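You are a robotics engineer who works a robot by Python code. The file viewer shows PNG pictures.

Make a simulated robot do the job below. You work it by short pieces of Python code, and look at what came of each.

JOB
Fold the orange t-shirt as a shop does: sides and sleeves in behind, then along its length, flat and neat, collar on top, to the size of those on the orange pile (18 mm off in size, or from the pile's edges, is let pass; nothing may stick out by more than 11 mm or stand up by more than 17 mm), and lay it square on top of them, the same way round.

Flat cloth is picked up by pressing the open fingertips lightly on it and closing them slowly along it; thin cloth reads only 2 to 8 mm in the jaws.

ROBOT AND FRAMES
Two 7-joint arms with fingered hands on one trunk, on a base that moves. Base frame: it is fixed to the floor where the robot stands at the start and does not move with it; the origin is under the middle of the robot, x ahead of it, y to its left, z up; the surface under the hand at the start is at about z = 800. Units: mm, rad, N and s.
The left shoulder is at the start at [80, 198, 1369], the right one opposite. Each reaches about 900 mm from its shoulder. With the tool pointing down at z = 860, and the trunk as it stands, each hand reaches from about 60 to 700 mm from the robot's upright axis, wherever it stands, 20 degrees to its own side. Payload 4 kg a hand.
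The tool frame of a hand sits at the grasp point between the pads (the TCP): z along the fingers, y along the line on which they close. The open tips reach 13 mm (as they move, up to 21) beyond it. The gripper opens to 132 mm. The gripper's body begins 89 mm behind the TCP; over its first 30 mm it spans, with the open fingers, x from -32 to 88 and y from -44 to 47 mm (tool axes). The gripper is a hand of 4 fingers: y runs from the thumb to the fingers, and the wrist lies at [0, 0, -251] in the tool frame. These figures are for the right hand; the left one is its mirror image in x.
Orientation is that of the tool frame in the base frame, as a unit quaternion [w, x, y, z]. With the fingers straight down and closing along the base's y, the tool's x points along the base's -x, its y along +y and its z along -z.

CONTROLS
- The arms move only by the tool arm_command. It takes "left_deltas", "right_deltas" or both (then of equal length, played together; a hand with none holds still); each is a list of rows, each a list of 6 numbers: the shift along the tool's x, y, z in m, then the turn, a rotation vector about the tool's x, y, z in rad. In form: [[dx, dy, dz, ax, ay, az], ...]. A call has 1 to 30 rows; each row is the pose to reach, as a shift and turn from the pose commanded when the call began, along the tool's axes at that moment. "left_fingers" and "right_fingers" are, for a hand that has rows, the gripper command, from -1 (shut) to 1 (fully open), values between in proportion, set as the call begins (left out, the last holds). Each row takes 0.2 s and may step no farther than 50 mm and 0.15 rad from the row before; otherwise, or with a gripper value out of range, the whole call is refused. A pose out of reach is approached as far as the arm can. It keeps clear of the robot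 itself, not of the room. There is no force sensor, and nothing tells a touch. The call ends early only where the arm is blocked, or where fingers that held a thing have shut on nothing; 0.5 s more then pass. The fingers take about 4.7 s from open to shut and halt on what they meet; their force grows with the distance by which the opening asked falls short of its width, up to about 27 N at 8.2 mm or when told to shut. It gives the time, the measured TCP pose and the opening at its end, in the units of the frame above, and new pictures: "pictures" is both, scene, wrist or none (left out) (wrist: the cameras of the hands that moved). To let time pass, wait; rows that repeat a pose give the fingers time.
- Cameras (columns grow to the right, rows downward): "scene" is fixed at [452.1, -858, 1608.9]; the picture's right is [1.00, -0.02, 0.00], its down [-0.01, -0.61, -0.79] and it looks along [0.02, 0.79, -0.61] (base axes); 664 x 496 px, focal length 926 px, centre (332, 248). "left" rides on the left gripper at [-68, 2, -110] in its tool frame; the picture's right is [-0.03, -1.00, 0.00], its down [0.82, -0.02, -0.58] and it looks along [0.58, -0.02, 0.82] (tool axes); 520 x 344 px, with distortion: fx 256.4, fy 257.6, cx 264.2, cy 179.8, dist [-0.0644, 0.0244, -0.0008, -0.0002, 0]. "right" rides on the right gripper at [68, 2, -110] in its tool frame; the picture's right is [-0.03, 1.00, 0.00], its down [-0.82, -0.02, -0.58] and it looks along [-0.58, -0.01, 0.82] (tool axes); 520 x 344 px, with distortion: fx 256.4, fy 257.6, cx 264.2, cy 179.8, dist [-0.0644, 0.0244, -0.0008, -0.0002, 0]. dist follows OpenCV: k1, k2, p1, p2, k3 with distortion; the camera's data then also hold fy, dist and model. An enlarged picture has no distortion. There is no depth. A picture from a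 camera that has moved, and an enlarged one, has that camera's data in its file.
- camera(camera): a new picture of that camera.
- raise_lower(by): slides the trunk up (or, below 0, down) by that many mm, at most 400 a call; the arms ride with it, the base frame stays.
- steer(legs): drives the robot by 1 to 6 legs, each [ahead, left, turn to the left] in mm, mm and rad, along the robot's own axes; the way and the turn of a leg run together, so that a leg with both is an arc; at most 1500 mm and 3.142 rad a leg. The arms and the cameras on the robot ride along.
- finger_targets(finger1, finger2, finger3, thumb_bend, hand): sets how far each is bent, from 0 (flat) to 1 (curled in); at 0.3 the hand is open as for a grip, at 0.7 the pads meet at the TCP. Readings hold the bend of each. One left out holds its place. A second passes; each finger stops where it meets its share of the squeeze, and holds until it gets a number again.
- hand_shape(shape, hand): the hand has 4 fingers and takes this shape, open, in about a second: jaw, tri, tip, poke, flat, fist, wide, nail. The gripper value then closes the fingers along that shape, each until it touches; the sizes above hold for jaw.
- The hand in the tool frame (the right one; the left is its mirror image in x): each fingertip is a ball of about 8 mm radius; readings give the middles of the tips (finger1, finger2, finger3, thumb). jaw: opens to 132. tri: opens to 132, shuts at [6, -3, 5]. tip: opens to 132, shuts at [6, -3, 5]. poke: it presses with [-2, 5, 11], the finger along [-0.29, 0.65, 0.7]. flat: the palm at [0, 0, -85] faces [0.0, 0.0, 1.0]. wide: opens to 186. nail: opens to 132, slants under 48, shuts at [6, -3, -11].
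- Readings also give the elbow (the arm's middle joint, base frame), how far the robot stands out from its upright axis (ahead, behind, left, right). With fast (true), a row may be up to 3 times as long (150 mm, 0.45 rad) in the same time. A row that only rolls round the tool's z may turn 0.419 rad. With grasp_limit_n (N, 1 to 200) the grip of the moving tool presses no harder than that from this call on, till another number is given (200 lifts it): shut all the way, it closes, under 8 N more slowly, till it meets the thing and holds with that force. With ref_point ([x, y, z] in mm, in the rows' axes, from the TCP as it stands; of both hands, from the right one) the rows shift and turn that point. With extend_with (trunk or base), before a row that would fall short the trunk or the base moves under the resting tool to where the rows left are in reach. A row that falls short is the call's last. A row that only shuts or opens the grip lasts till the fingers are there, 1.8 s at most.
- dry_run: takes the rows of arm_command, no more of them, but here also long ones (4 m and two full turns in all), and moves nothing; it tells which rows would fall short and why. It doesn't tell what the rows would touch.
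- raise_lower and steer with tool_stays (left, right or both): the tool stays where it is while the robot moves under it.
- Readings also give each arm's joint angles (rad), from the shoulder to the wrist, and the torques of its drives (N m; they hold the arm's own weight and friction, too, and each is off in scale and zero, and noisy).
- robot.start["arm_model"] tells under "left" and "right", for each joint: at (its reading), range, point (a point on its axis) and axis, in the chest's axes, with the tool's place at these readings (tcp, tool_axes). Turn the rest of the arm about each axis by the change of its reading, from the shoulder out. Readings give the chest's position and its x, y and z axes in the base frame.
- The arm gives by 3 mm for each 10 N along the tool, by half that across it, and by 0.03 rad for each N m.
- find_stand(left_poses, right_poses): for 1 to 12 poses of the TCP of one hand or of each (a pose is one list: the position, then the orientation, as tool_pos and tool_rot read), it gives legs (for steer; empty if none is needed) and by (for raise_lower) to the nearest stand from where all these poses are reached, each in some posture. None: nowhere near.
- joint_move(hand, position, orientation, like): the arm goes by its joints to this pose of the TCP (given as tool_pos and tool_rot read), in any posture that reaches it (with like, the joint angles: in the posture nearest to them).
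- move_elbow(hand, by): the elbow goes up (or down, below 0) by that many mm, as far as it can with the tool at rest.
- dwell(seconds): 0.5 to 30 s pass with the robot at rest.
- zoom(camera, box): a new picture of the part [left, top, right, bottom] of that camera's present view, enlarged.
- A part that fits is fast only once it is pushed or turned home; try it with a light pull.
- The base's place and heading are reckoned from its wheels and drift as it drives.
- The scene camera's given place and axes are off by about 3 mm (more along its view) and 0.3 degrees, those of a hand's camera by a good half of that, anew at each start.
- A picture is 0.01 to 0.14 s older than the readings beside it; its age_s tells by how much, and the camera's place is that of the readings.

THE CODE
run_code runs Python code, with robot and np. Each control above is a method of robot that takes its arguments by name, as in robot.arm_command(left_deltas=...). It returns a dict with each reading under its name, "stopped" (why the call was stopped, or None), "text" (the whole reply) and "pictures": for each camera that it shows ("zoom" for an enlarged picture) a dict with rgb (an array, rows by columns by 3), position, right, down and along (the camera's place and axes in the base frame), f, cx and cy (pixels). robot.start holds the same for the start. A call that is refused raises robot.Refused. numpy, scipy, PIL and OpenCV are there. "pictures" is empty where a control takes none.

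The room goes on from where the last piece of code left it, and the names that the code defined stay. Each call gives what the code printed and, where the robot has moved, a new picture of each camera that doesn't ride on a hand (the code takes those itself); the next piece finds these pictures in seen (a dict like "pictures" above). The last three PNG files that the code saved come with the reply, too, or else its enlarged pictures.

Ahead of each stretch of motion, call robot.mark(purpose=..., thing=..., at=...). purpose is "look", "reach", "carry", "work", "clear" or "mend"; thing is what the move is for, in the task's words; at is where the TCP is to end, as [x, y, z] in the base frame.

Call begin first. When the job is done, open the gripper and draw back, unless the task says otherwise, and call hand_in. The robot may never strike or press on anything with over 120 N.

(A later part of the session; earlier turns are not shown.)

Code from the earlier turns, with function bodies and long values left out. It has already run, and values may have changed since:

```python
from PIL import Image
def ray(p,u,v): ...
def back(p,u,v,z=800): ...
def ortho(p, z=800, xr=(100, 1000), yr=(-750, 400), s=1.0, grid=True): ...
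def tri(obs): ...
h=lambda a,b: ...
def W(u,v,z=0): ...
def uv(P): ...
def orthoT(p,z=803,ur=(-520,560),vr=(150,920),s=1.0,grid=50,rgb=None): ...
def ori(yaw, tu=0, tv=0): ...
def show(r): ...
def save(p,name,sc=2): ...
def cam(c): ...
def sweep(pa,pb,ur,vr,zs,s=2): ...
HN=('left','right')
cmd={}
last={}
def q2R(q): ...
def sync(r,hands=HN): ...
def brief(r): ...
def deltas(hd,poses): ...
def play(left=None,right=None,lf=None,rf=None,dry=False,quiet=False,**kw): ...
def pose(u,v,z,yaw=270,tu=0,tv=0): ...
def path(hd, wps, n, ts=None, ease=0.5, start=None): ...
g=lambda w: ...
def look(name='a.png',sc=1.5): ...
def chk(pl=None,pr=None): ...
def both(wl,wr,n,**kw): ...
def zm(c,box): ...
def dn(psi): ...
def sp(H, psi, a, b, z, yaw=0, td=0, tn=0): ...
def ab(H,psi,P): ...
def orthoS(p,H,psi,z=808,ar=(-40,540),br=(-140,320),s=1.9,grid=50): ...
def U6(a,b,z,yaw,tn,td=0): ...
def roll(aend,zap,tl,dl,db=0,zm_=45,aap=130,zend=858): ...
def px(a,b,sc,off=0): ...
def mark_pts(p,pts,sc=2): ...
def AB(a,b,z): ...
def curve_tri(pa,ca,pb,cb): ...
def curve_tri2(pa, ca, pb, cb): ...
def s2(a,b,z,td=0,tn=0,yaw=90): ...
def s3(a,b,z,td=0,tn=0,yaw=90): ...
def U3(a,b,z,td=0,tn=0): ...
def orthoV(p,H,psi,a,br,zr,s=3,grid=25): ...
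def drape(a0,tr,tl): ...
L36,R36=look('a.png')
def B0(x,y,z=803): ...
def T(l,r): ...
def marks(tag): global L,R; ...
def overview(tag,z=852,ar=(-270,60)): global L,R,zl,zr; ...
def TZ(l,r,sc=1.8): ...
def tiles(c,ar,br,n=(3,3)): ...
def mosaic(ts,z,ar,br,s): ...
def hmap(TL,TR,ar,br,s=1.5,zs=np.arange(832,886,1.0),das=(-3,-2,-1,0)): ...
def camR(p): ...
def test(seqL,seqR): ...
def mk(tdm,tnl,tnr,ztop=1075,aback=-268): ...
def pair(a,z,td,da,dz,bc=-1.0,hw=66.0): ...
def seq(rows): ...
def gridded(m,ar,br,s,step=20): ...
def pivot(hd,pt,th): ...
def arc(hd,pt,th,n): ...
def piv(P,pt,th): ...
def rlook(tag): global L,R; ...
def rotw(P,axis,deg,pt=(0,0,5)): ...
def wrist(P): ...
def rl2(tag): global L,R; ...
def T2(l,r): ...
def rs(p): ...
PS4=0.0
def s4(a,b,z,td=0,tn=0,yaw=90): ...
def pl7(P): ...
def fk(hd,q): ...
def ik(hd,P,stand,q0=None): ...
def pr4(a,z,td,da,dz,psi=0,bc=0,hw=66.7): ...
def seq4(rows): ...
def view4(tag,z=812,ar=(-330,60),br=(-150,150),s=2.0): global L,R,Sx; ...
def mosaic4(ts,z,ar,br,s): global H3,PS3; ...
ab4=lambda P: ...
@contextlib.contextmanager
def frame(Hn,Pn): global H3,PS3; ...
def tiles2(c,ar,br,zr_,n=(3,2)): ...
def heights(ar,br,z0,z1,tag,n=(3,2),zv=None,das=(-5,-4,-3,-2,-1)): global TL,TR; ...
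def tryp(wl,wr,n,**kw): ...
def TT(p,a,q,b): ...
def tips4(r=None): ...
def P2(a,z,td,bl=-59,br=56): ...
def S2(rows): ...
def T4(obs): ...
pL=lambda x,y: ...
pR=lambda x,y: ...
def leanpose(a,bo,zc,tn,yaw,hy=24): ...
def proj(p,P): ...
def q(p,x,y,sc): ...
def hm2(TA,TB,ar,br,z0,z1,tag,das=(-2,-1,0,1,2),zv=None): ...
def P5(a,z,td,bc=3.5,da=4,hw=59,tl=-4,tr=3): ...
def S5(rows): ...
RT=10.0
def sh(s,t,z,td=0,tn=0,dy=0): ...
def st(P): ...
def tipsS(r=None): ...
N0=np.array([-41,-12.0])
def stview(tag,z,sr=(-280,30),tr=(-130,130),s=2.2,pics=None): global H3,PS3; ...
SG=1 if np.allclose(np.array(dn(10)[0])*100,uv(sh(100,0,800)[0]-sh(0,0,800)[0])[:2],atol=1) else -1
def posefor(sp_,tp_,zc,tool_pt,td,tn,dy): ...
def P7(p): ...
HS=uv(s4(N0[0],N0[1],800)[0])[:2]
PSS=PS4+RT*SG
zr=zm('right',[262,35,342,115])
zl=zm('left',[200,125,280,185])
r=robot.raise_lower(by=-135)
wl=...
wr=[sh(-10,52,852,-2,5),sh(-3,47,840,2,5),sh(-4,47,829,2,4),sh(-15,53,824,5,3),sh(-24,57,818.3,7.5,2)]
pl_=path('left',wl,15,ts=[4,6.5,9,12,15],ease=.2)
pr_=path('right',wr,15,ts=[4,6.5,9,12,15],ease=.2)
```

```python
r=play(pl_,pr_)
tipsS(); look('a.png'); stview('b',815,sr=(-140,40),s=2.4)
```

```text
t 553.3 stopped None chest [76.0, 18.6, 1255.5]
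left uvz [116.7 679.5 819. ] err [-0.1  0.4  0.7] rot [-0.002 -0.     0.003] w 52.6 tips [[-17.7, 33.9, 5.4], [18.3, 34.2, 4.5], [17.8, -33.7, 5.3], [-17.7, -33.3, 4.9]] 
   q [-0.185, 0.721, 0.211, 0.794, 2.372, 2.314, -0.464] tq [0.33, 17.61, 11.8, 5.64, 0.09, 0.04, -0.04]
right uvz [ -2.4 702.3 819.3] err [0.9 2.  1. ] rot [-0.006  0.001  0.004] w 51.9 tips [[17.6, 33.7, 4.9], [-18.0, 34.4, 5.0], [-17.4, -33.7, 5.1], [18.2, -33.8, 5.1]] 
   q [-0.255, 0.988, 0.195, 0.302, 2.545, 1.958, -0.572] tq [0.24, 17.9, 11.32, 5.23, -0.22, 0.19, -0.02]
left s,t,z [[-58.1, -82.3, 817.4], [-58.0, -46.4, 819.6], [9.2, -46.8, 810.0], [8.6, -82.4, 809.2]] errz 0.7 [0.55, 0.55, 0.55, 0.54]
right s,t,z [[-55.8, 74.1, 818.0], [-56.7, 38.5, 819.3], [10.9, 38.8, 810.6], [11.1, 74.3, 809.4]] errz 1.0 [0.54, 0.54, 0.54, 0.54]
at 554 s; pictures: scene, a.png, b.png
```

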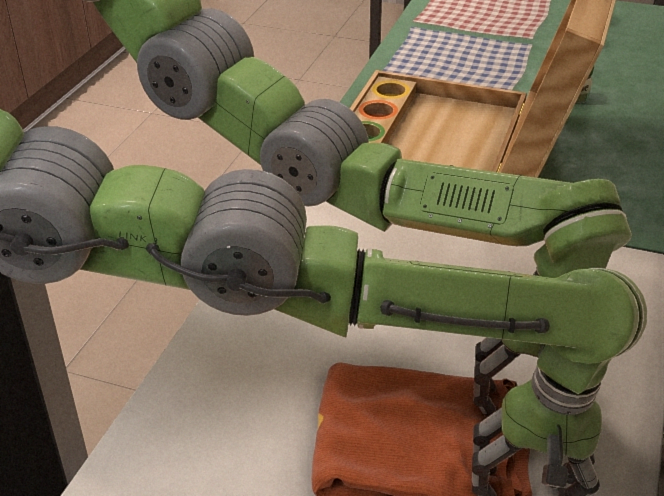

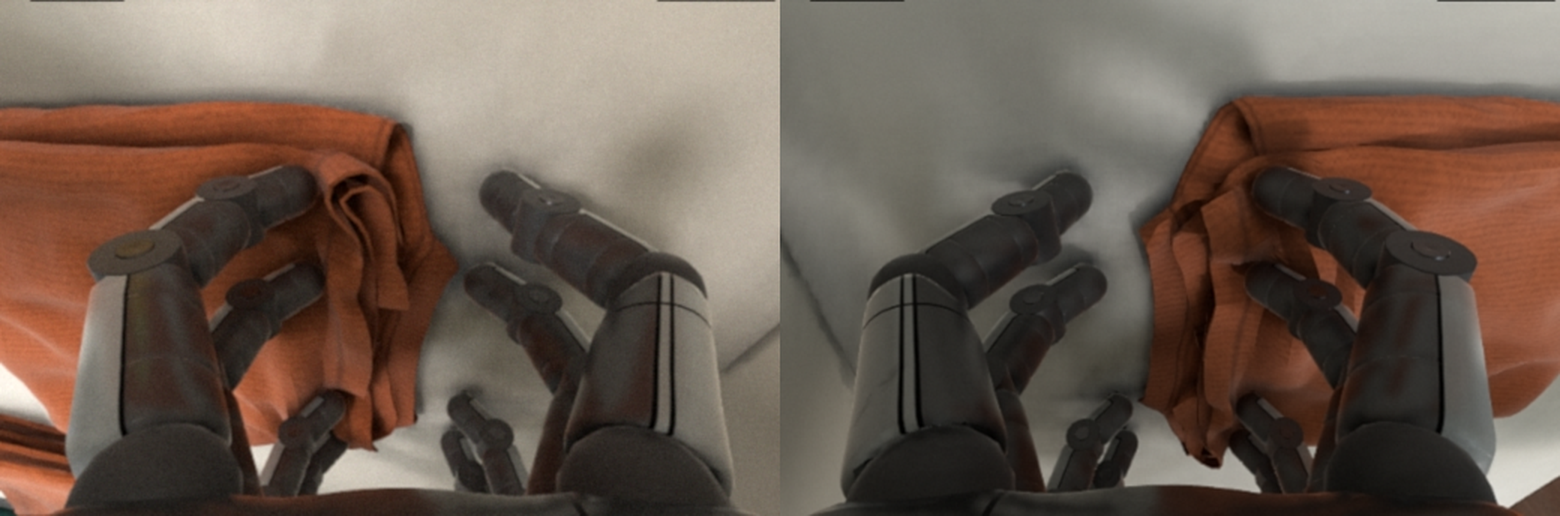

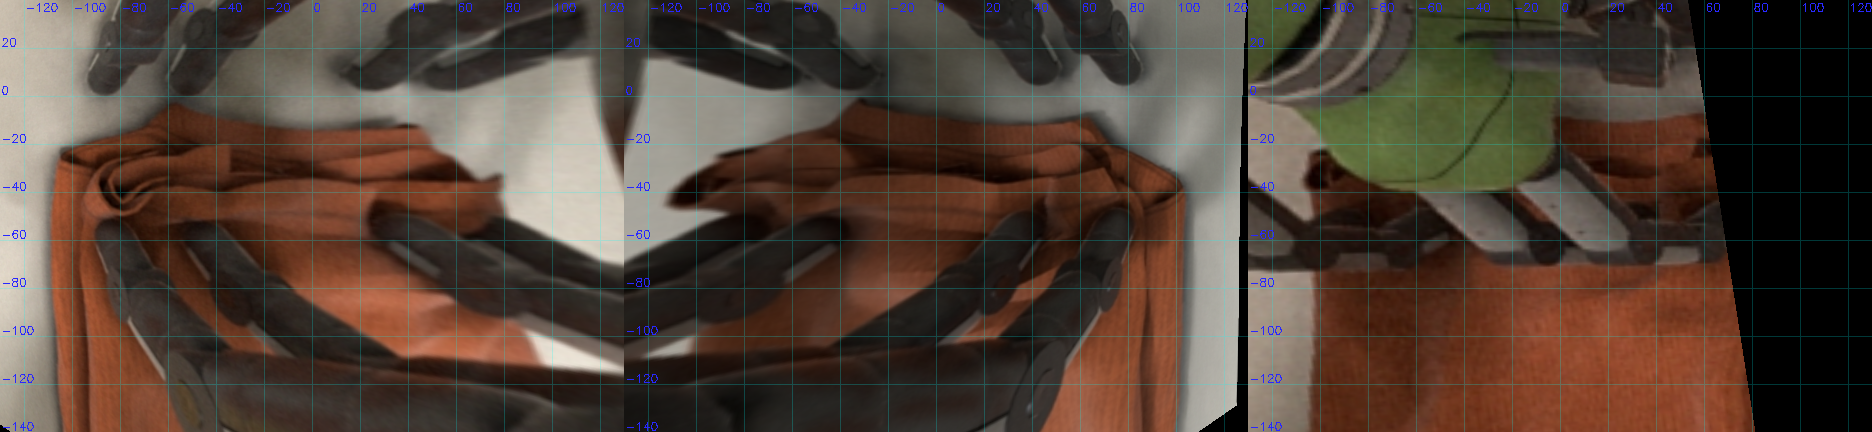

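```python
wr=[sh(-24,58,840,7.5,2),sh(-35,61,841,7.5,2),sh(-36.5,61,817.6,7.5,2)]
r=both(None,wr,8,ts=[2.8,4.6,8],ease=.3)
tipsS(); look('a.png'); stview('b',812,sr=(-140,40),s=2.4)
```

```text
t 556.0 stopped None chest [75.6, 18.6, 1255.5]
left uvz [116.7 679.4 819.3] err [-0.2  0.3  1. ] rot [-0.003  0.002  0.004] w 51.9 tips [[-17.7, 33.6, 5.8], [18.3, 34.2, 4.5], [17.8, -33.7, 5.3], [-17.7, -33.3, 4.9]] 
   q [-0.185, 0.721, 0.211, 0.794, 2.37, 2.314, -0.464] tq [0.26, 17.71, 11.51, 5.61, 0.31, 0.11, -0.01]
right uvz [ -8.7 689.8 819.1] err [0.7 1.1 1.5] rot [-0.005  0.003  0.001] w 51.5 tips [[17.6, 33.7, 4.9], [-18.0, 34.4, 5.0], [-17.4, -33.7, 5.1], [18.3, -33.5, 5.4]] 
   q [-0.248, 0.826, 0.379, 0.335, 2.501, 2.042, -0.62] tq [-0.22, 17.71, 11.14, 5.9, 0.03, -0.1, 0.07]
left s,t,z [[-57.9, -82.2, 817.2], [-58.1, -46.3, 819.8], [9.1, -46.9, 810.3], [8.5, -82.4, 809.6]] errz 1.0 [0.54, 0.54, 0.55, 0.54]
right s,t,z [[-69.3, 78.1, 817.8], [-70.0, 42.5, 819.1], [-2.5, 42.8, 810.5], [-2.8, 78.4, 808.9]] errz 1.5 [0.54, 0.54, 0.54, 0.55]
at 556 s; pictures: scene, a.png, b.png
```

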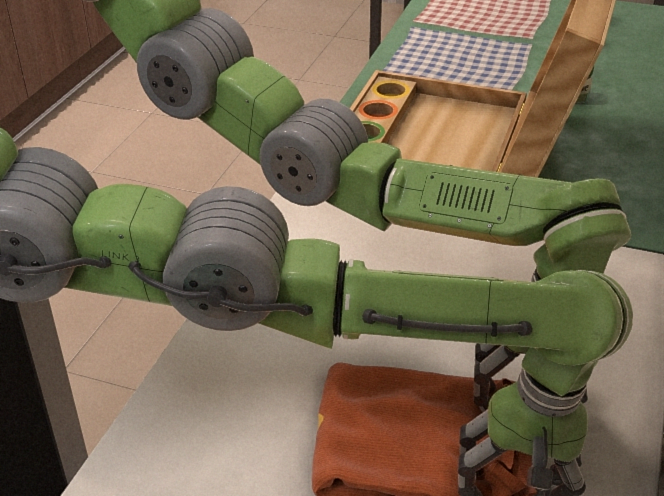

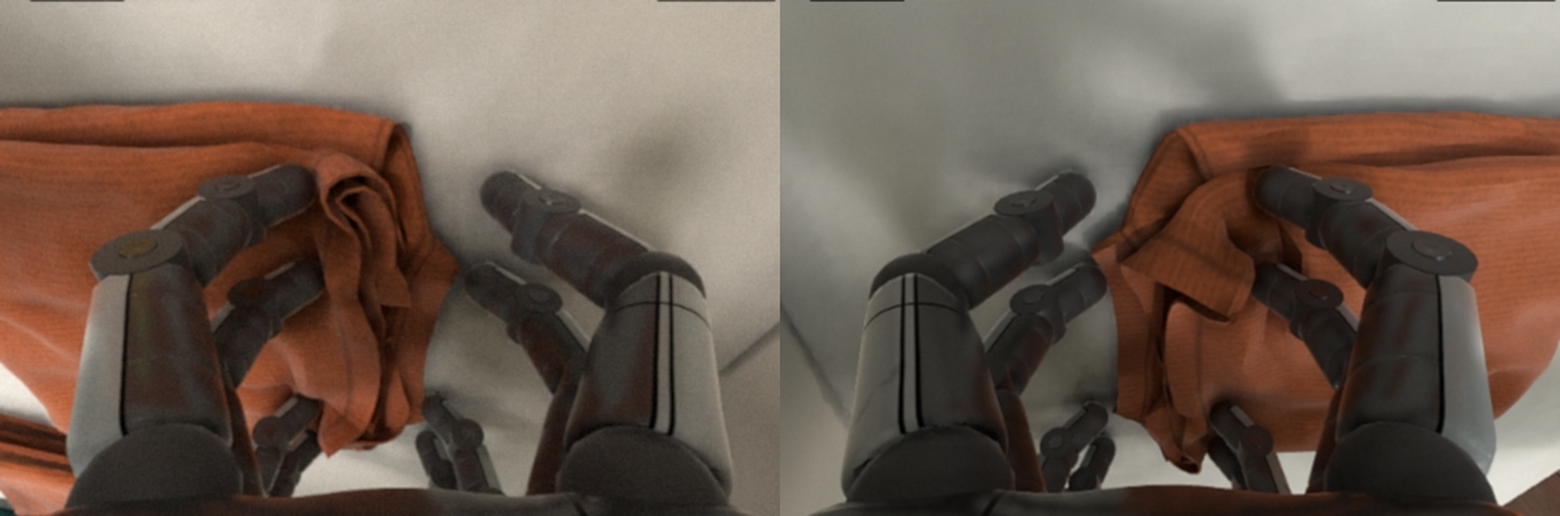

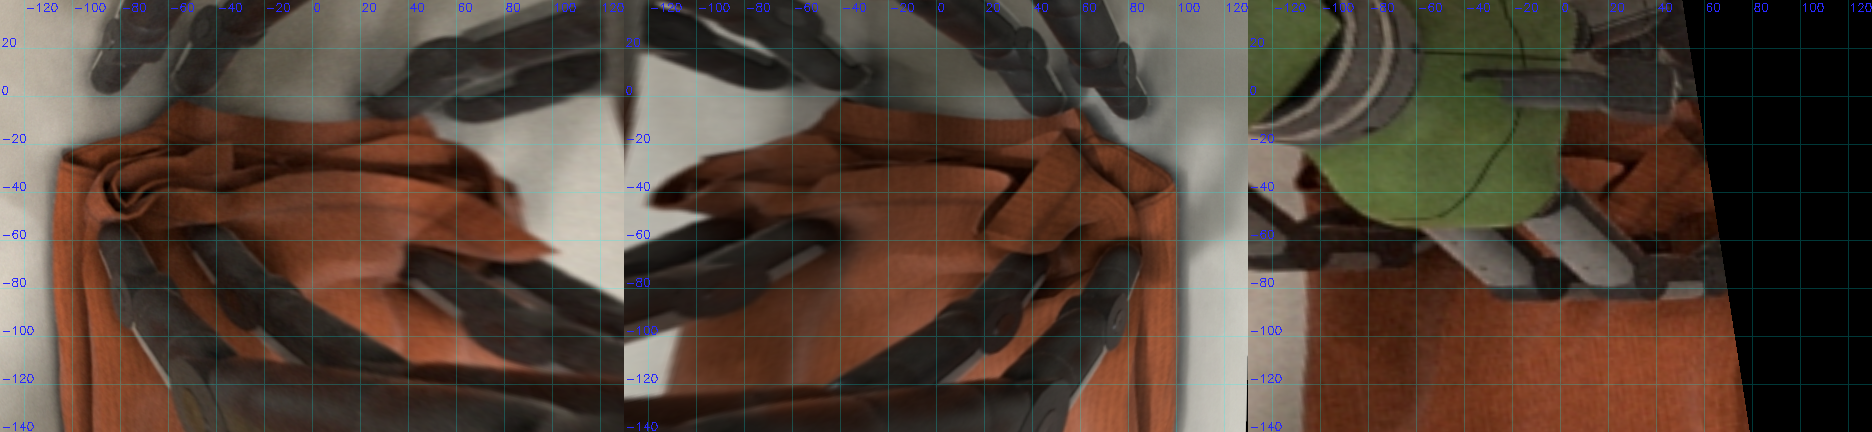

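```python
wl=[sh(-44,-65,817.3,15,-2),sh(-44.5,-65,817.6,15,-2)]
wr=[sh(-56,61,817.0,15,2),sh(-56.5,61,817.3,15,2)]
r=both(wl,wr,10,ts=[7,10],ease=0,lf=-1,rf=-1,grasp_limit_n=12)
if r:
    tipsS(); look('a.png')
    zl=zm('left',[180,50,360,230]); zr=zm('right',[180,50,360,230])
    Image.fromarray(np.hstack([zl['rgb'],zr['rgb']])).resize((1872,625),Image.LANCZOS).save('c.png')
```

```text
t 558.6 stopped None chest [75.4, 18.7, 1254.3]
left uvz [112.9 660.2 819.7] err [-0.4  1.3  2.1] rot [-0.002  0.002  0.004] w 0.0 tips [[-17.8, 12.1, 7.8], [18.3, 10.6, 5.3], [18.1, -8.5, 6.0], [-17.8, -8.7, 5.2]] 
   q [-0.178, 0.787, 0.215, 0.648, 2.36, 2.4, -0.522] tq [0.58, 16.69, 11.36, 5.22, -0.12, -0.14, -0.04]
right uvz [-12.2 671.5 819.1] err [0.7 2.5 1.8] rot [-0.003  0.004 -0.002] w 0.0 tips [[18.1, 10.4, 6.1], [-17.7, 13.2, 6.0], [-18.4, -7.7, 6.1], [18.0, -7.6, 6.4]] 
   q [-0.246, 1.028, 0.157, 0.26, 2.48, 2.096, -0.648] tq [-0.14, 17.02, 10.7, 4.95, -0.26, -0.25, -0.03]
left s,t,z [[-57.1, -82.0, 814.7], [-54.8, -45.9, 817.9], [-36.4, -46.1, 812.3], [-36.3, -82.1, 811.9]] errz 2.1 [0.67, 0.68, 0.7, 0.7]
right s,t,z [[-65.6, 78.6, 815.2], [-68.1, 42.9, 817.3], [-47.9, 42.1, 811.9], [-48.3, 78.5, 810.3]] errz 1.8 [0.67, 0.67, 0.69, 0.7]
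at 560 s; pictures: scene, a.png, c.png
```

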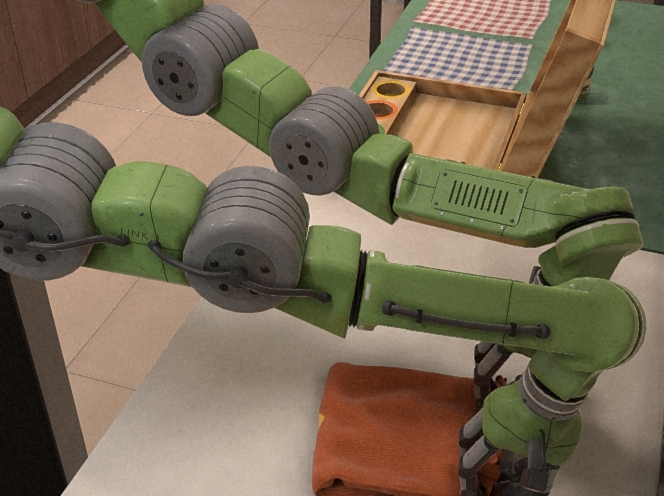

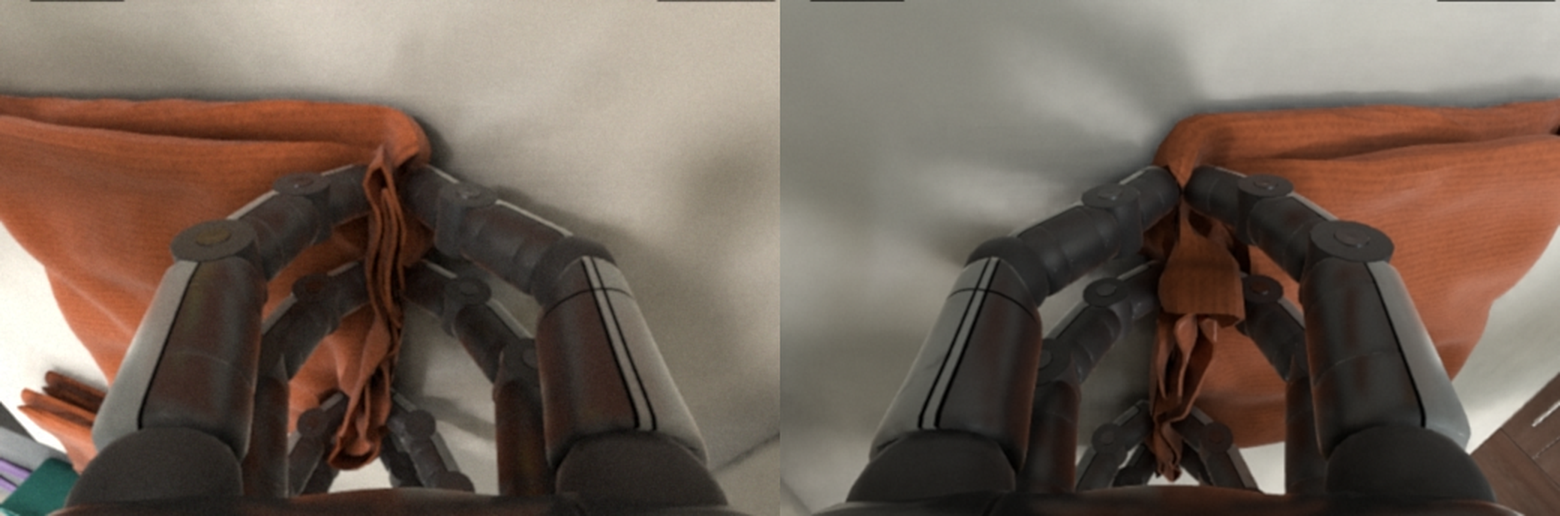

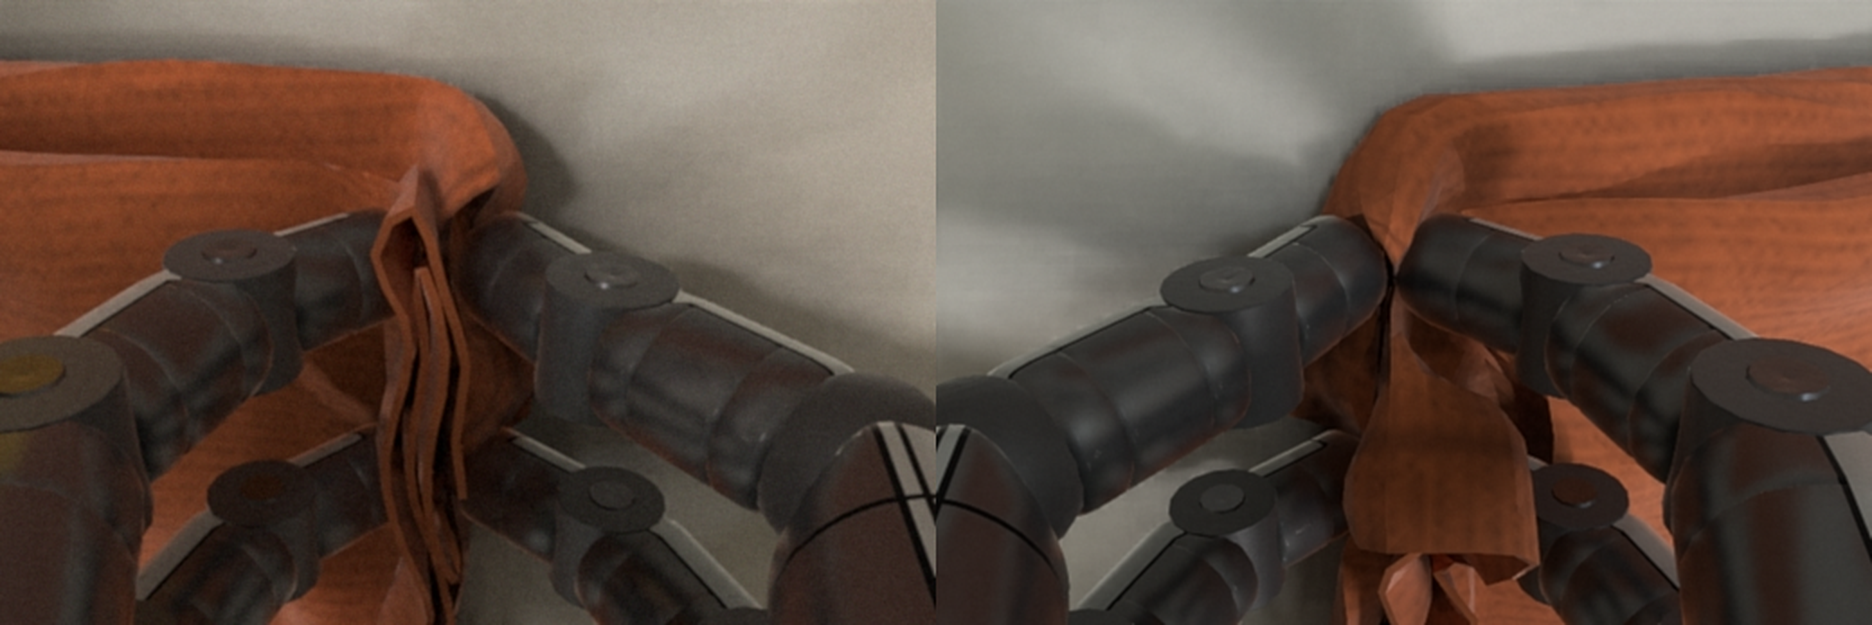

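```python
robot.mark(purpose='carry',thing='folded orange t-shirt',at=s3(-200,60,860)[0].round().tolist())
wl=[sh(-46,-65.5,835,12,-2),sh(-60,-66,885,2,-3)]
wr=[sh(-58,61.5,835,12,2),sh(-71,62,885,2,3)]
r=both(wl,wr,8,ts=[3,8],ease=.4)
if r:
    tipsS(); look('a.png')
    zl=zm('left',[150,30,390,230]); zr=zm('right',[150,30,390,230])
    Image.fromarray(np.hstack([zl['rgb'],zr['rgb']])).resize((1872,625),Image.LANCZOS).save('c.png')
    save(zm('scene',[380,330,600,496]),'b.png',1.5)
```

```text
t 562.3 stopped None chest [76.4, 18.1, 1259.8]
left uvz [111.2 643.8 884.8] err [-0.4  0.3 -0.2] rot [ 0.008  0.    -0.001] w 0.0 tips [[-17.9, 9.5, 6.7], [18.4, 10.2, 6.1], [18.1, -8.5, 6.0], [-18.4, -9.2, 5.6]] 
   q [-0.215, 0.375, 0.656, 0.953, 2.098, 2.658, -0.689] tq [0.84, 16.48, 13.26, 6.01, -0.13, 0.09, -0.07]
right uvz [-16.2 654.7 884. ] err [ 0.2 -0.1 -1. ] rot [ 0.001  0.001 -0.003] w 0.0 tips [[18.4, 9.3, 5.6], [-17.2, 11.4, 6.0], [-18.3, -6.3, 5.9], [19.0, -5.9, 4.5]] 
   q [-0.246, 0.391, 0.857, 0.607, 2.281, 2.414, -0.836] tq [0.19, 17.83, 14.19, 6.88, -0.23, -0.02, -0.05]
left s,t,z [[-69.5, -83.1, 877.6], [-70.2, -46.9, 880.1], [-51.5, -47.2, 879.4], [-50.7, -83.7, 877.9]] errz -0.2 [0.68, 0.68, 0.69, 0.7]
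right s,t,z [[-80.7, 79.8, 877.8], [-82.6, 44.2, 879.3], [-65.0, 43.2, 878.9], [-65.5, 80.5, 878.3]] errz -1.0 [0.68, 0.67, 0.7, 0.7]
at 563 s; pictures: scene, a.png, c.png, b.png
```

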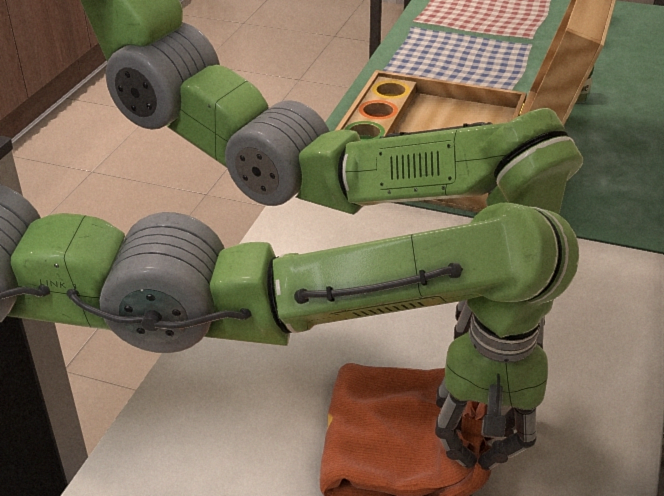

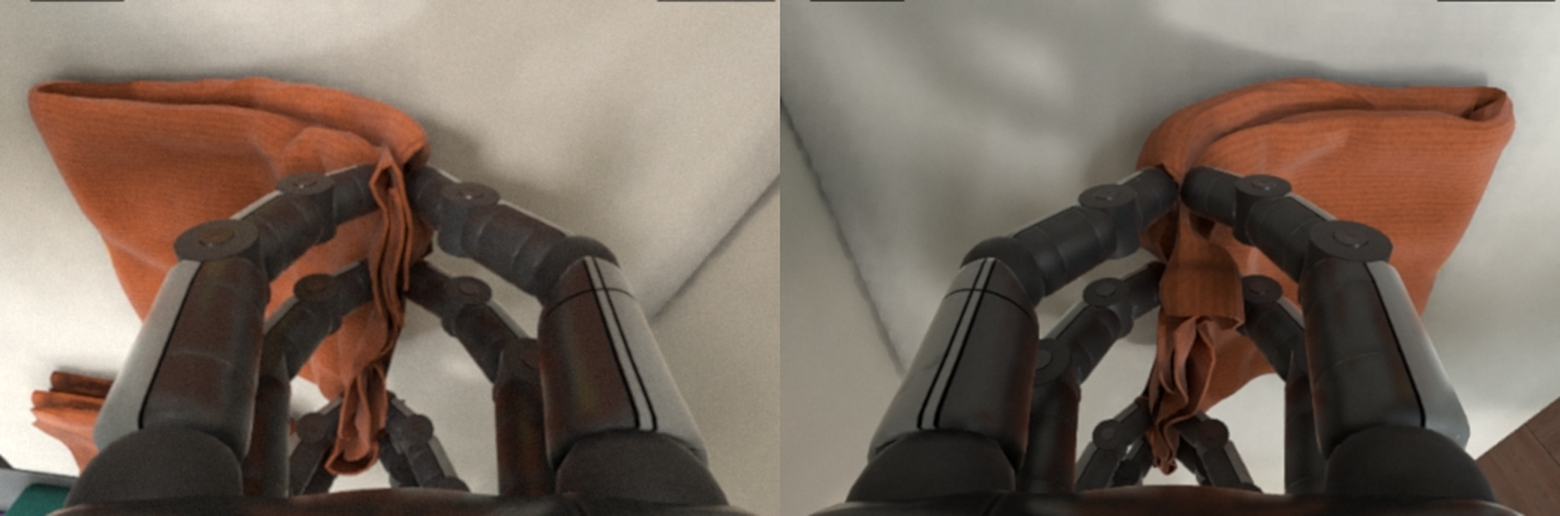

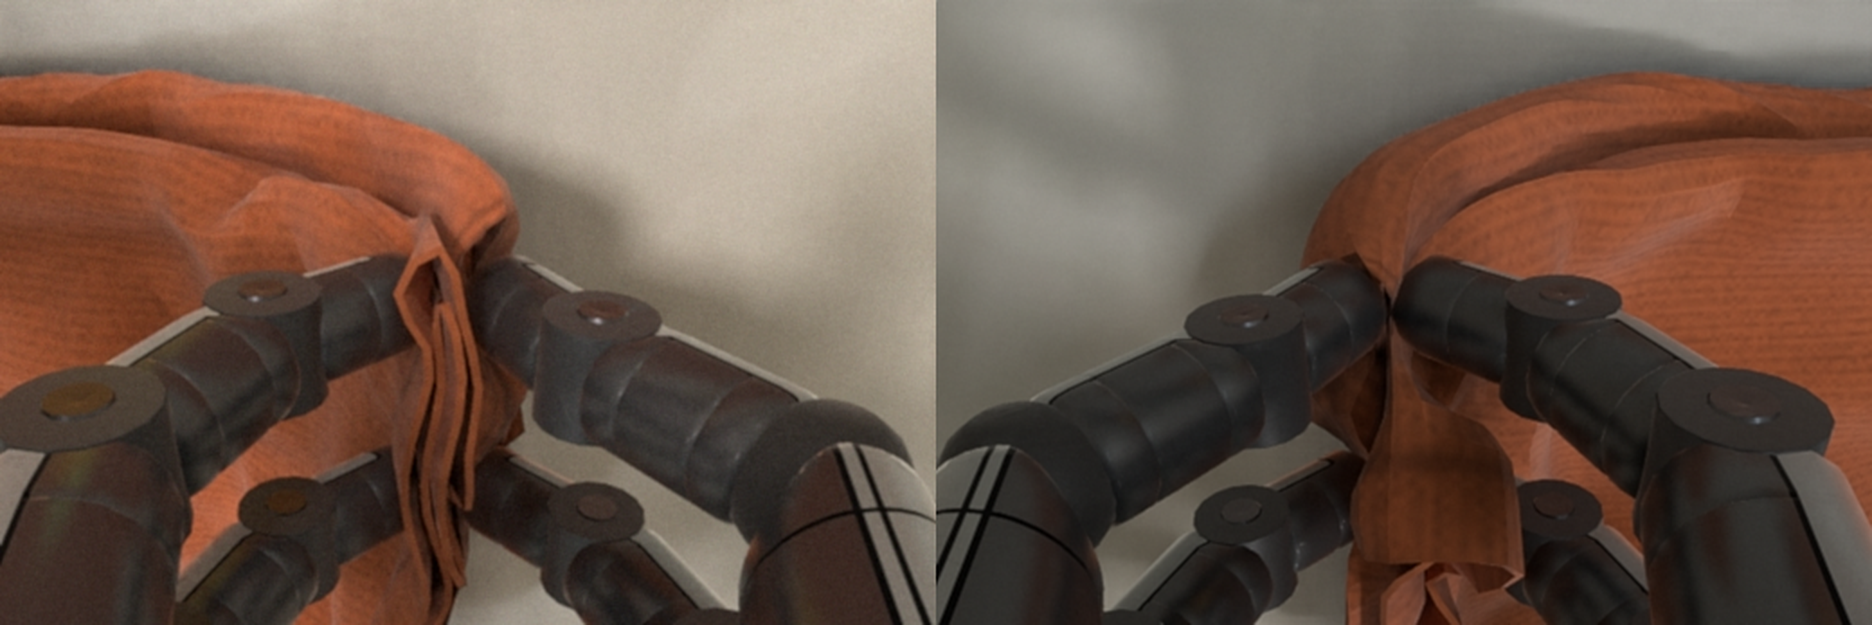

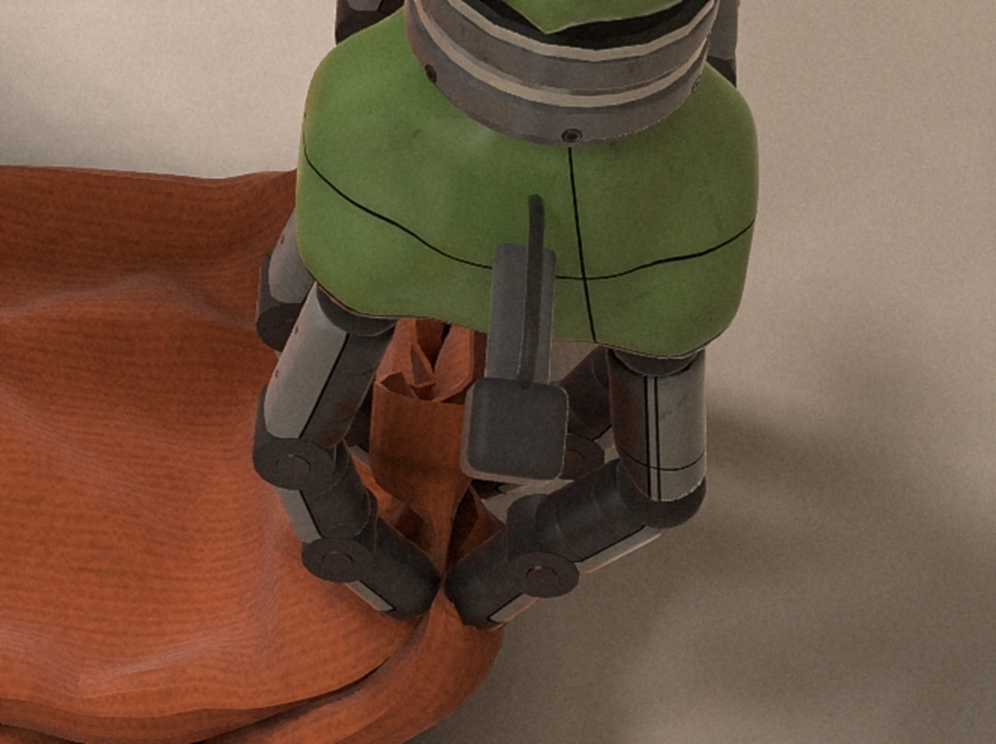

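```python
def dr(a,z,td,bc=2,hw=64,tl=-4,tr=3,yl=90,yr=90): return s3(a,bc-hw,z,td,tl,yl),s3(a,bc+hw,z,td,tr,yr)
rows=[(15,1075,-18),(10,1035,-18),(-35,1012,-20),(-100,962,-26),(-150,905,-34),(-182,862,-42),(-230,870,-42)]
def tst(stand,rows,**kw):
    for i,hd in enumerate(HN):
        q0=None; out=[]
        for r_ in rows:
            e,q0,el=ik(hd,dr(*r_,**kw)[i],stand,q0); out.append((float(e),q0.tolist()))
        print(hd,[o[0] for o in out]); print('    ',out[0][1],out[3][1],out[-2][1])
for stand in [(-9,70,-0.396,1400),(-9,70,-0.396,1450),(-60,40,-0.35,1400),(-120,30,-0.2,1400)]:
    print(stand); tst(stand,rows)
r_=robot.find_stand(left_poses=[P7(dr(*x)[0]) for x in rows],right_poses=[P7(dr(*x)[1]) for x in rows]); print(r_['text'][:300])
```

```text
(-9, 70, -0.396, 1400)
left [0.0, 0.0, 0.0, 0.0, 0.0, 0.0, 0.0]
     [-0.38, 0.07, 0.77, 1.42, 1.87, 2.62, -0.37] [-0.7, -0.2, 0.47, 1.76, 2.0, 2.18, 0.24] [-1.13, -0.23, 0.22, 1.63, 1.82, 1.86, 0.96]
right [0.0, 0.0, 0.0, 0.0, 13.3, 41.3, 46.3]
     [-0.21, 0.1, 1.01, 0.99, 2.45, 2.26, -0.99] [-0.11, -0.46, 0.88, 1.53, 2.74, 1.84, -0.87] [-0.19, -0.33, -0.21, 2.19, 2.84, 1.17, -0.5]
(-9, 70, -0.396, 1450)
left [0.0, 0.0, 0.0, 0.0, 0.0, 0.0, 0.0]
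     [-0.38, 0.07, 0.62, 1.47, 2.05, 2.4, -0.19] [-0.7, -0.19, 0.38, 1.7, 2.12, 1.97, 0.41] [-1.13, -0.17, 0.14, 1.49, 1.88, 1.71, 1.14]
right [0.0, 0.0, 0.0, 0.0, 23.6, 45.7, 49.5]
     [-0.21, 0.08, 0.9, 1.02, 2.54, 2.1, -0.91] [-0.11, -0.44, 0.77, 1.47, 2.83, 1.67, -0.82] [-0.24, -0.33, -0.21, 2.01, 2.84, 0.92, -0.32]
(-60, 40, -0.35, 1400)
left [0.0, 0.0, 0.0, 0.0, 0.0, 0.0, 0.0]
     [-0.29, 0.07, 0.76, 1.42, 1.95, 2.58, -0.46] [-0.58, -0.26, 0.48, 1.82, 2.09, 2.11, 0.14] [-1.03, -0.34, 0.22, 1.74, 1.9, 1.72, 0.92]
right [0.0, 0.0, 0.0, 0.0, 2.7, 24.0, 26.3]
     [-0.27, 0.17, 0.96, 0.96, 2.44, 2.22, -0.87] [-0.23, -0.41, 0.85, 1.51, 2.69, 1.82, -0.71] [-0.3, -0.33, -0.21, 2.15, 2.84, 1.07, -0.33]
(-120, 30, -0.2, 1400)
left [0.0, 0.0, 0.0, 0.0, 0.0, 0.0, 0.0]
     [-0.31, 0.11, 0.74, 1.4, 2.02, 2.53, -0.52] [-0.56, -0.28, 0.48, 1.84, 2.19, 2.04, 0.03] [-1.0, -0.42, 0.21, 1.82, 2.0, 1.56, 0.86]
right [0.0, 0.0, 0.0, 0.0, 0.0, 5.1, 4.3]
     [-0.24, 0.07, 1.0, 1.05, 2.37, 2.27, -0.79] [-0.25, -0.49, 0.84, 1.61, 2.62, 1.81, -0.54] [-0.31, -0.41, -0.21, 2.18, 2.84, 0.97, -0.15]
legs: [[-75.0, -225.0, 0.0]]
by: 0.0
at 563 s; pictures: scene
```

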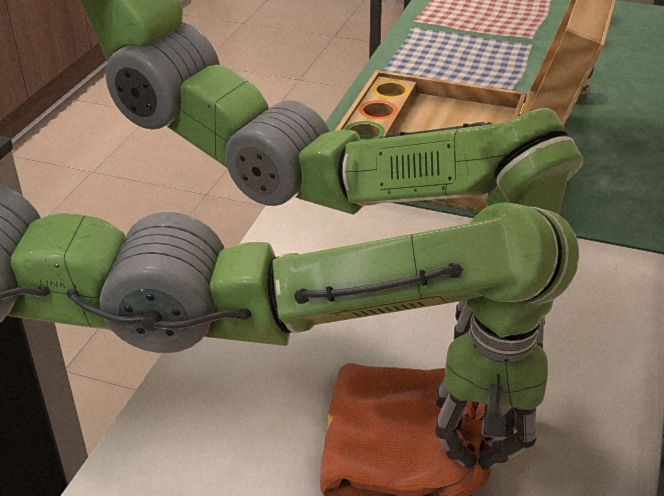

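```python
pics={k:v for k,v in globals().items() if isinstance(v,dict) and 'rgb' in v and 'position' in v}
info=[]
for k,p in pics.items():
    P=uv(np.array(p['position'],float)); A=uv(np.array(p['along'],float))
    if A[0]<-0.3 and P[2]>1000 and p['rgb'].shape[1]==520 and p['f']<300: info.append((k,P.round().tolist(),A.round(2).tolist()))
for i in info: print(i)
names=[i[0] for i in info][:9]
ims=[pics[k]['rgb'][:344] for k in names]
while len(ims)%3: ims.append(np.zeros_like(ims[0]))
Image.fromarray(np.vstack([np.hstack(ims[i:i+3]) for i in range(0,len(ims),3)])).save('a.png')
save(robot.start['pictures']['scene'],'b.png',1.5)
```

```text
('L3', [405.0, 634.0, 1011.0], [-0.58, 0.02, -0.81])
('L6', [397.0, 631.0, 1039.0], [-0.58, 0.1, -0.81])
('L7', [396.0, 690.0, 1282.0], [-0.58, 0.45, -0.68])
('L8', [397.0, 447.0, 1071.0], [-0.57, 0.39, -0.72])
('L35', [28.0, 352.0, 1183.0], [-0.37, 0.73, -0.57])
('L36', [-71.0, 267.0, 1169.0], [-0.83, 0.21, -0.51])
('L37', [-91.0, 414.0, 1079.0], [-0.66, 0.03, -0.75])
('L39', [-91.0, 558.0, 1102.0], [-0.64, -0.11, -0.76])
('L40', [-87.0, 461.0, 1134.0], [-0.63, 0.01, -0.78])
('L42', [-87.0, 482.0, 1134.0], [-0.63, 0.0, -0.78])
('L43', [-97.0, 287.0, 1153.0], [-0.63, 0.22, -0.75])
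('L44', [-96.0, 412.0, 1191.0], [-0.63, 0.2, -0.75])
at 563 s; pictures: a.png, b.png
```

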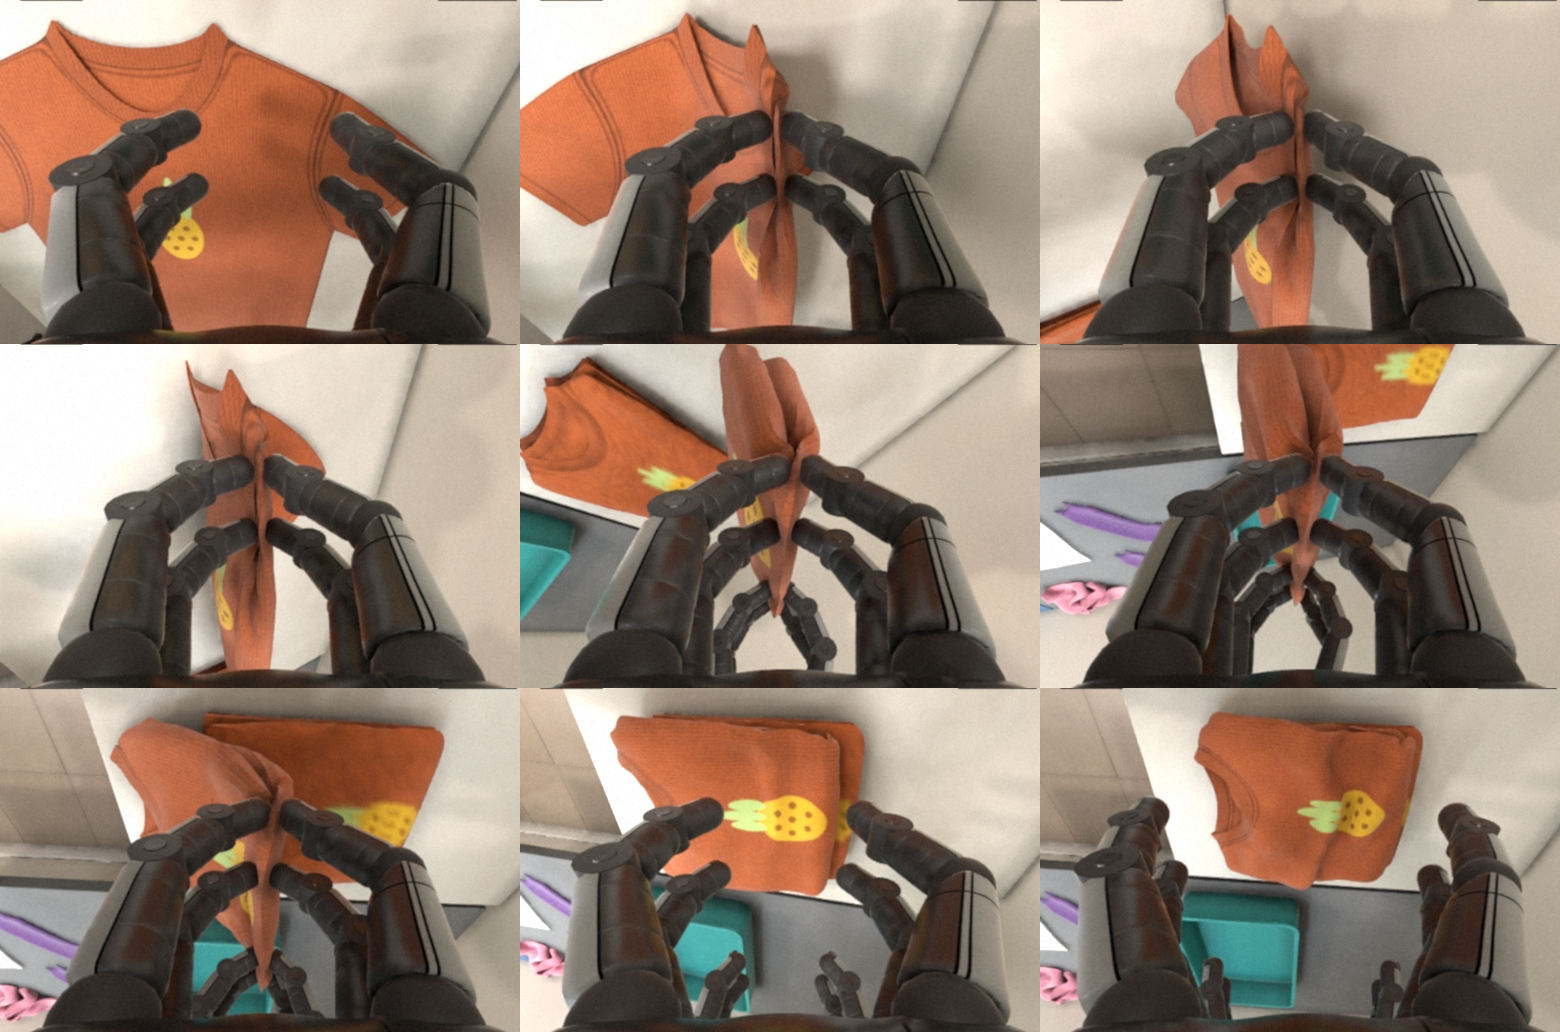

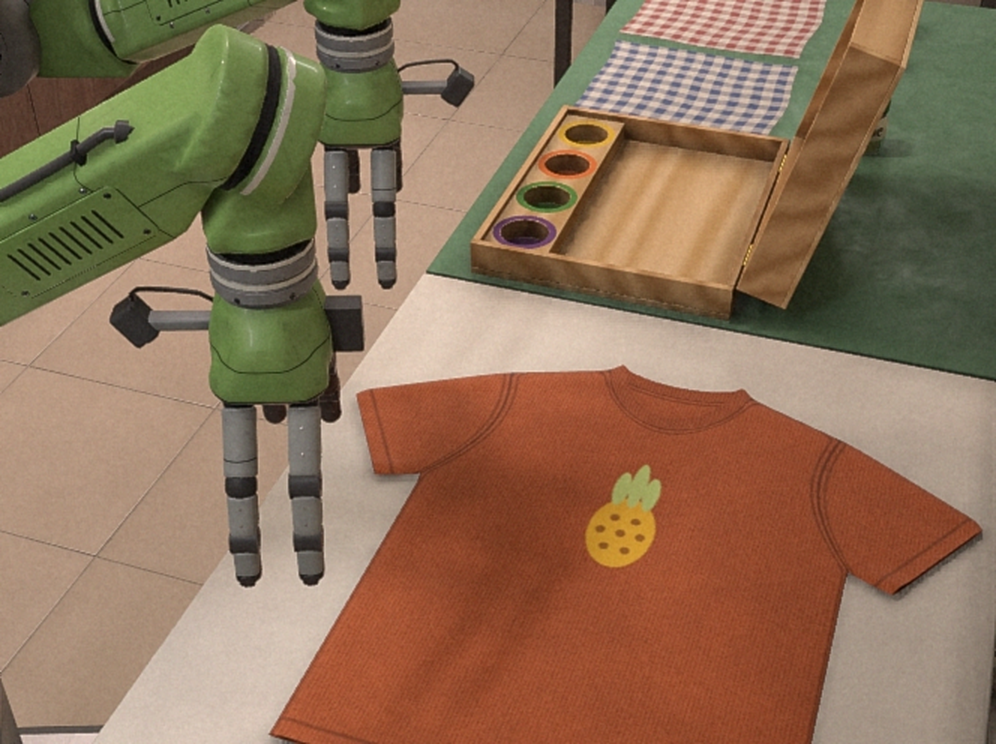

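```python
print([uv(back(L36,x,y,800.)).round() for x,y in ((5,118),(180,106),(430,90))], [uv(back(L36,x,y,0.)).round() for x,y in ((5,98),(165,84))])
def feas(stand,rows,**kw):
    res=[]
    for i,hd in enumerate(HN):
        q0=np.array([-0.3,0.1,0.9,1.2,2.2,2.4,-0.6]); worst=0; q5=0
        for r_ in rows:
            e,q0,el=ik(hd,dr(*r_,**kw)[i],stand,q0); worst=max(worst,e); q5=max(q5,q0[4])
        res+= [float(worst),float(q5)]
    return res
rows2=[(15,1075,-22),(10,1035,-22),(-100,962,-28),(-182,862,-42),(-225,868,-42)]
for u_,v_,h_,cz,tr_ in [(-50,0,-0.2,1400,3),(-50,-20,-0.2,1380,3),(-50,0,0,1380,3),(-50,0,-0.4,1380,3),(-50,20,-0.2,1350,3),(-50,0,-0.2,1380,12),(-50,0,-0.2,1380,-8),(-9,70,-0.396,1400,15),(-9,70,-0.396,1400,-10),(-50,30,0,1380,3),(-50,30,0.15,1380,3)]:
    print((u_,v_,h_,cz,tr_),feas((u_,v_,h_,cz),rows2,tr=tr_))
```

```text
[array([-375.,  -23.,  800.]), array([-386.,  239.,  800.]), array([-398.,  789.,  800.])] [array([-922., -579.,    0.]), array([-919.,  130.,    0.])]
(-50, 0, -0.2, 1400, 3) [0.0, 2.24, 30.7, 2.84]
(-50, -20, -0.2, 1380, 3) [0.0, 2.23, 27.2, 2.84]
(-50, 0, 0, 1380, 3) [0.0, 2.27, 37.3, 2.84]
(-50, 0, -0.4, 1380, 3) [0.0, 2.14, 24.1, 2.84]
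(-50, 20, -0.2, 1350, 3) [0.0, 2.09, 27.6, 2.84]
(-50, 0, -0.2, 1380, 12) [0.0, 2.19, 53.4, 2.84]
(-50, 0, -0.2, 1380, -8) [0.0, 2.19, 0.0, 2.84]
(-9, 70, -0.396, 1400, 15) [0.0, 2.06, 74.5, 2.84]
(-9, 70, -0.396, 1400, -10) [0.0, 2.06, 11.0, 2.84]
(-50, 30, 0, 1380, 3) [0.0, 2.21, 40.2, 2.84]
(-50, 30, 0.15, 1380, 3) [0.0, 2.27, 49.7, 2.84]
at 563 s; pictures: none, as the robot has not moved
```

```python
rows2=[(15,1072,-20),(10,1035,-20),(-100,962,-27),(-182,862,-37),(-225,868,-37)]
import itertools
out=[]
for u_,v_,h_,cz,tr_ in itertools.product((-35,),(10,40),(-0.3,-0.45),(1330,1380),(-4,-8)):
    print((u_,v_,h_,cz,tr_),feas((u_,v_,h_,cz),rows2,tr=tr_,tl=-10))
```

```text
(-35, 10, -0.3, 1330, -4) [0.0, 2.17, 0.0, 2.84]
(-35, 10, -0.3, 1330, -8) [0.0, 2.17, 0.0, 2.75]
(-35, 10, -0.3, 1380, -4) [0.0, 2.29, 5.0, 2.84]
(-35, 10, -0.3, 1380, -8) [0.0, 2.29, 0.0, 2.8]
(-35, 10, -0.45, 1330, -4) [0.0, 2.13, 0.0, 2.82]
(-35, 10, -0.45, 1330, -8) [0.0, 2.13, 0.0, 2.71]
(-35, 10, -0.45, 1380, -4) [0.0, 2.25, 1.6, 2.84]
(-35, 10, -0.45, 1380, -8) [0.0, 2.25, 0.0, 2.77]
(-35, 40, -0.3, 1330, -4) [0.0, 2.11, 1.8, 2.84]
(-35, 40, -0.3, 1330, -8) [0.0, 2.11, 0.0, 2.78]
(-35, 40, -0.3, 1380, -4) [0.0, 2.24, 8.4, 2.84]
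(-35, 40, -0.3, 1380, -8) [0.0, 2.24, 0.0, 2.84]
(-35, 40, -0.45, 1330, -4) [0.0, 2.07, 0.0, 2.84]
(-35, 40, -0.45, 1330, -8) [0.0, 2.07, 0.0, 2.74]
(-35, 40, -0.45, 1380, -4) [0.0, 2.2, 4.5, 2.84]
(-35, 40, -0.45, 1380, -8) [0.0, 2.2, 0.0, 2.8]
at 563 s; pictures: none, as the robot has not moved
```

```python
print(SG)
def prr(c,phi,z,td,tl,tr,dz=0,da=0,hw=64.3):
    Hc=uv(s4(c[0],c[1],800)[0])[:2]; ps=PS4+phi*SG
    return sp(Hc,ps,-da/2,-hw,z-dz/2,90,td,tl),sp(Hc,ps,da/2,hw,z+dz/2,90,td,tr)
print(ab4(cmd['left'][0]),ab4(cmd['right'][0]))
ws=[prr((-140,-3),11,945,-7,-4,2,-3,-6),prr((-176,-10),20,1000,-15,-6,0,-6,0)]
r=both([w[0] for w in ws],[w[1] for w in ws],11,ease=.6)
if r:
    r=robot.raise_lower(by=75); last.update(r); sync(r); brief(r); print(r['robot x, y, heading'])
    look('a.png'); save(zm('scene',[300,200,600,480]),'b.png',1.6)
```

```text
1
[-111.5  -66.6  885. ] [-100.2   61.4  885. ]
t 565.2 stopped None chest [74.5, 18.8, 1259.8]
left uvz [ 115.2  557.3 1002.4] err [-0.3  0.3 -0.6] rot [0.003 0.003 0.   ] w 0.0 tips [[-18.4, 9.5, 6.2], [18.4, 10.2, 6.1], [18.1, -8.9, 7.1], [-18.4, -9.2, 5.6]] 
   q [-0.339, -0.291, 1.424, 1.201, 1.735, 2.873, -0.674] tq [0.17, 9.94, 13.0, 5.68, -0.29, -0.07, -0.04]
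right uvz [ -5.4 600.3 996.6] err [-0.  -0.7 -0.4] rot [ 0.001  0.    -0.003] w 0.0 tips [[18.4, 9.3, 5.6], [-17.2, 11.4, 6.0], [-18.3, -6.3, 5.9], [19.7, -7.0, 5.6]] 
   q [-0.318, -0.112, 1.412, 0.923, 2.112, 2.571, -1.072] tq [0.43, 12.54, 13.15, 6.59, -0.14, -0.26, -0.04]
t 566.7 stopped None chest [75.0, 18.5, 1332.3]
left uvz [ 114.7  557.8 1077.2] err [0. 0. 0.] rot [0. 0. 0.] w 0.0 tips [[-18.4, 9.5, 6.2], [18.4, 10.2, 6.1], [18.1, -8.9, 7.1], [-18.4, -9.2, 5.6]] 
   q [-0.339, -0.304, 1.457, 1.171, 1.758, 2.848, -0.649] tq [0.71, 9.18, 13.22, 5.6, -0.28, -0.07, -0.05]
right uvz [  -5.7  600.9 1070.3] err [0. 0. 0.] rot [0. 0. 0.] w 0.0 tips [[18.4, 9.3, 5.6], [-17.2, 11.4, 6.0], [-18.3, -6.3, 5.9], [19.7, -7.0, 5.6]] 
   q [-0.316, -0.115, 1.431, 0.904, 2.119, 2.562, -1.065] tq [0.08, 12.52, 13.86, 6.56, -0.26, -0.22, -0.07]
[70.9, 22.1, -0.356]
at 568 s; pictures: scene, a.png, b.png
```

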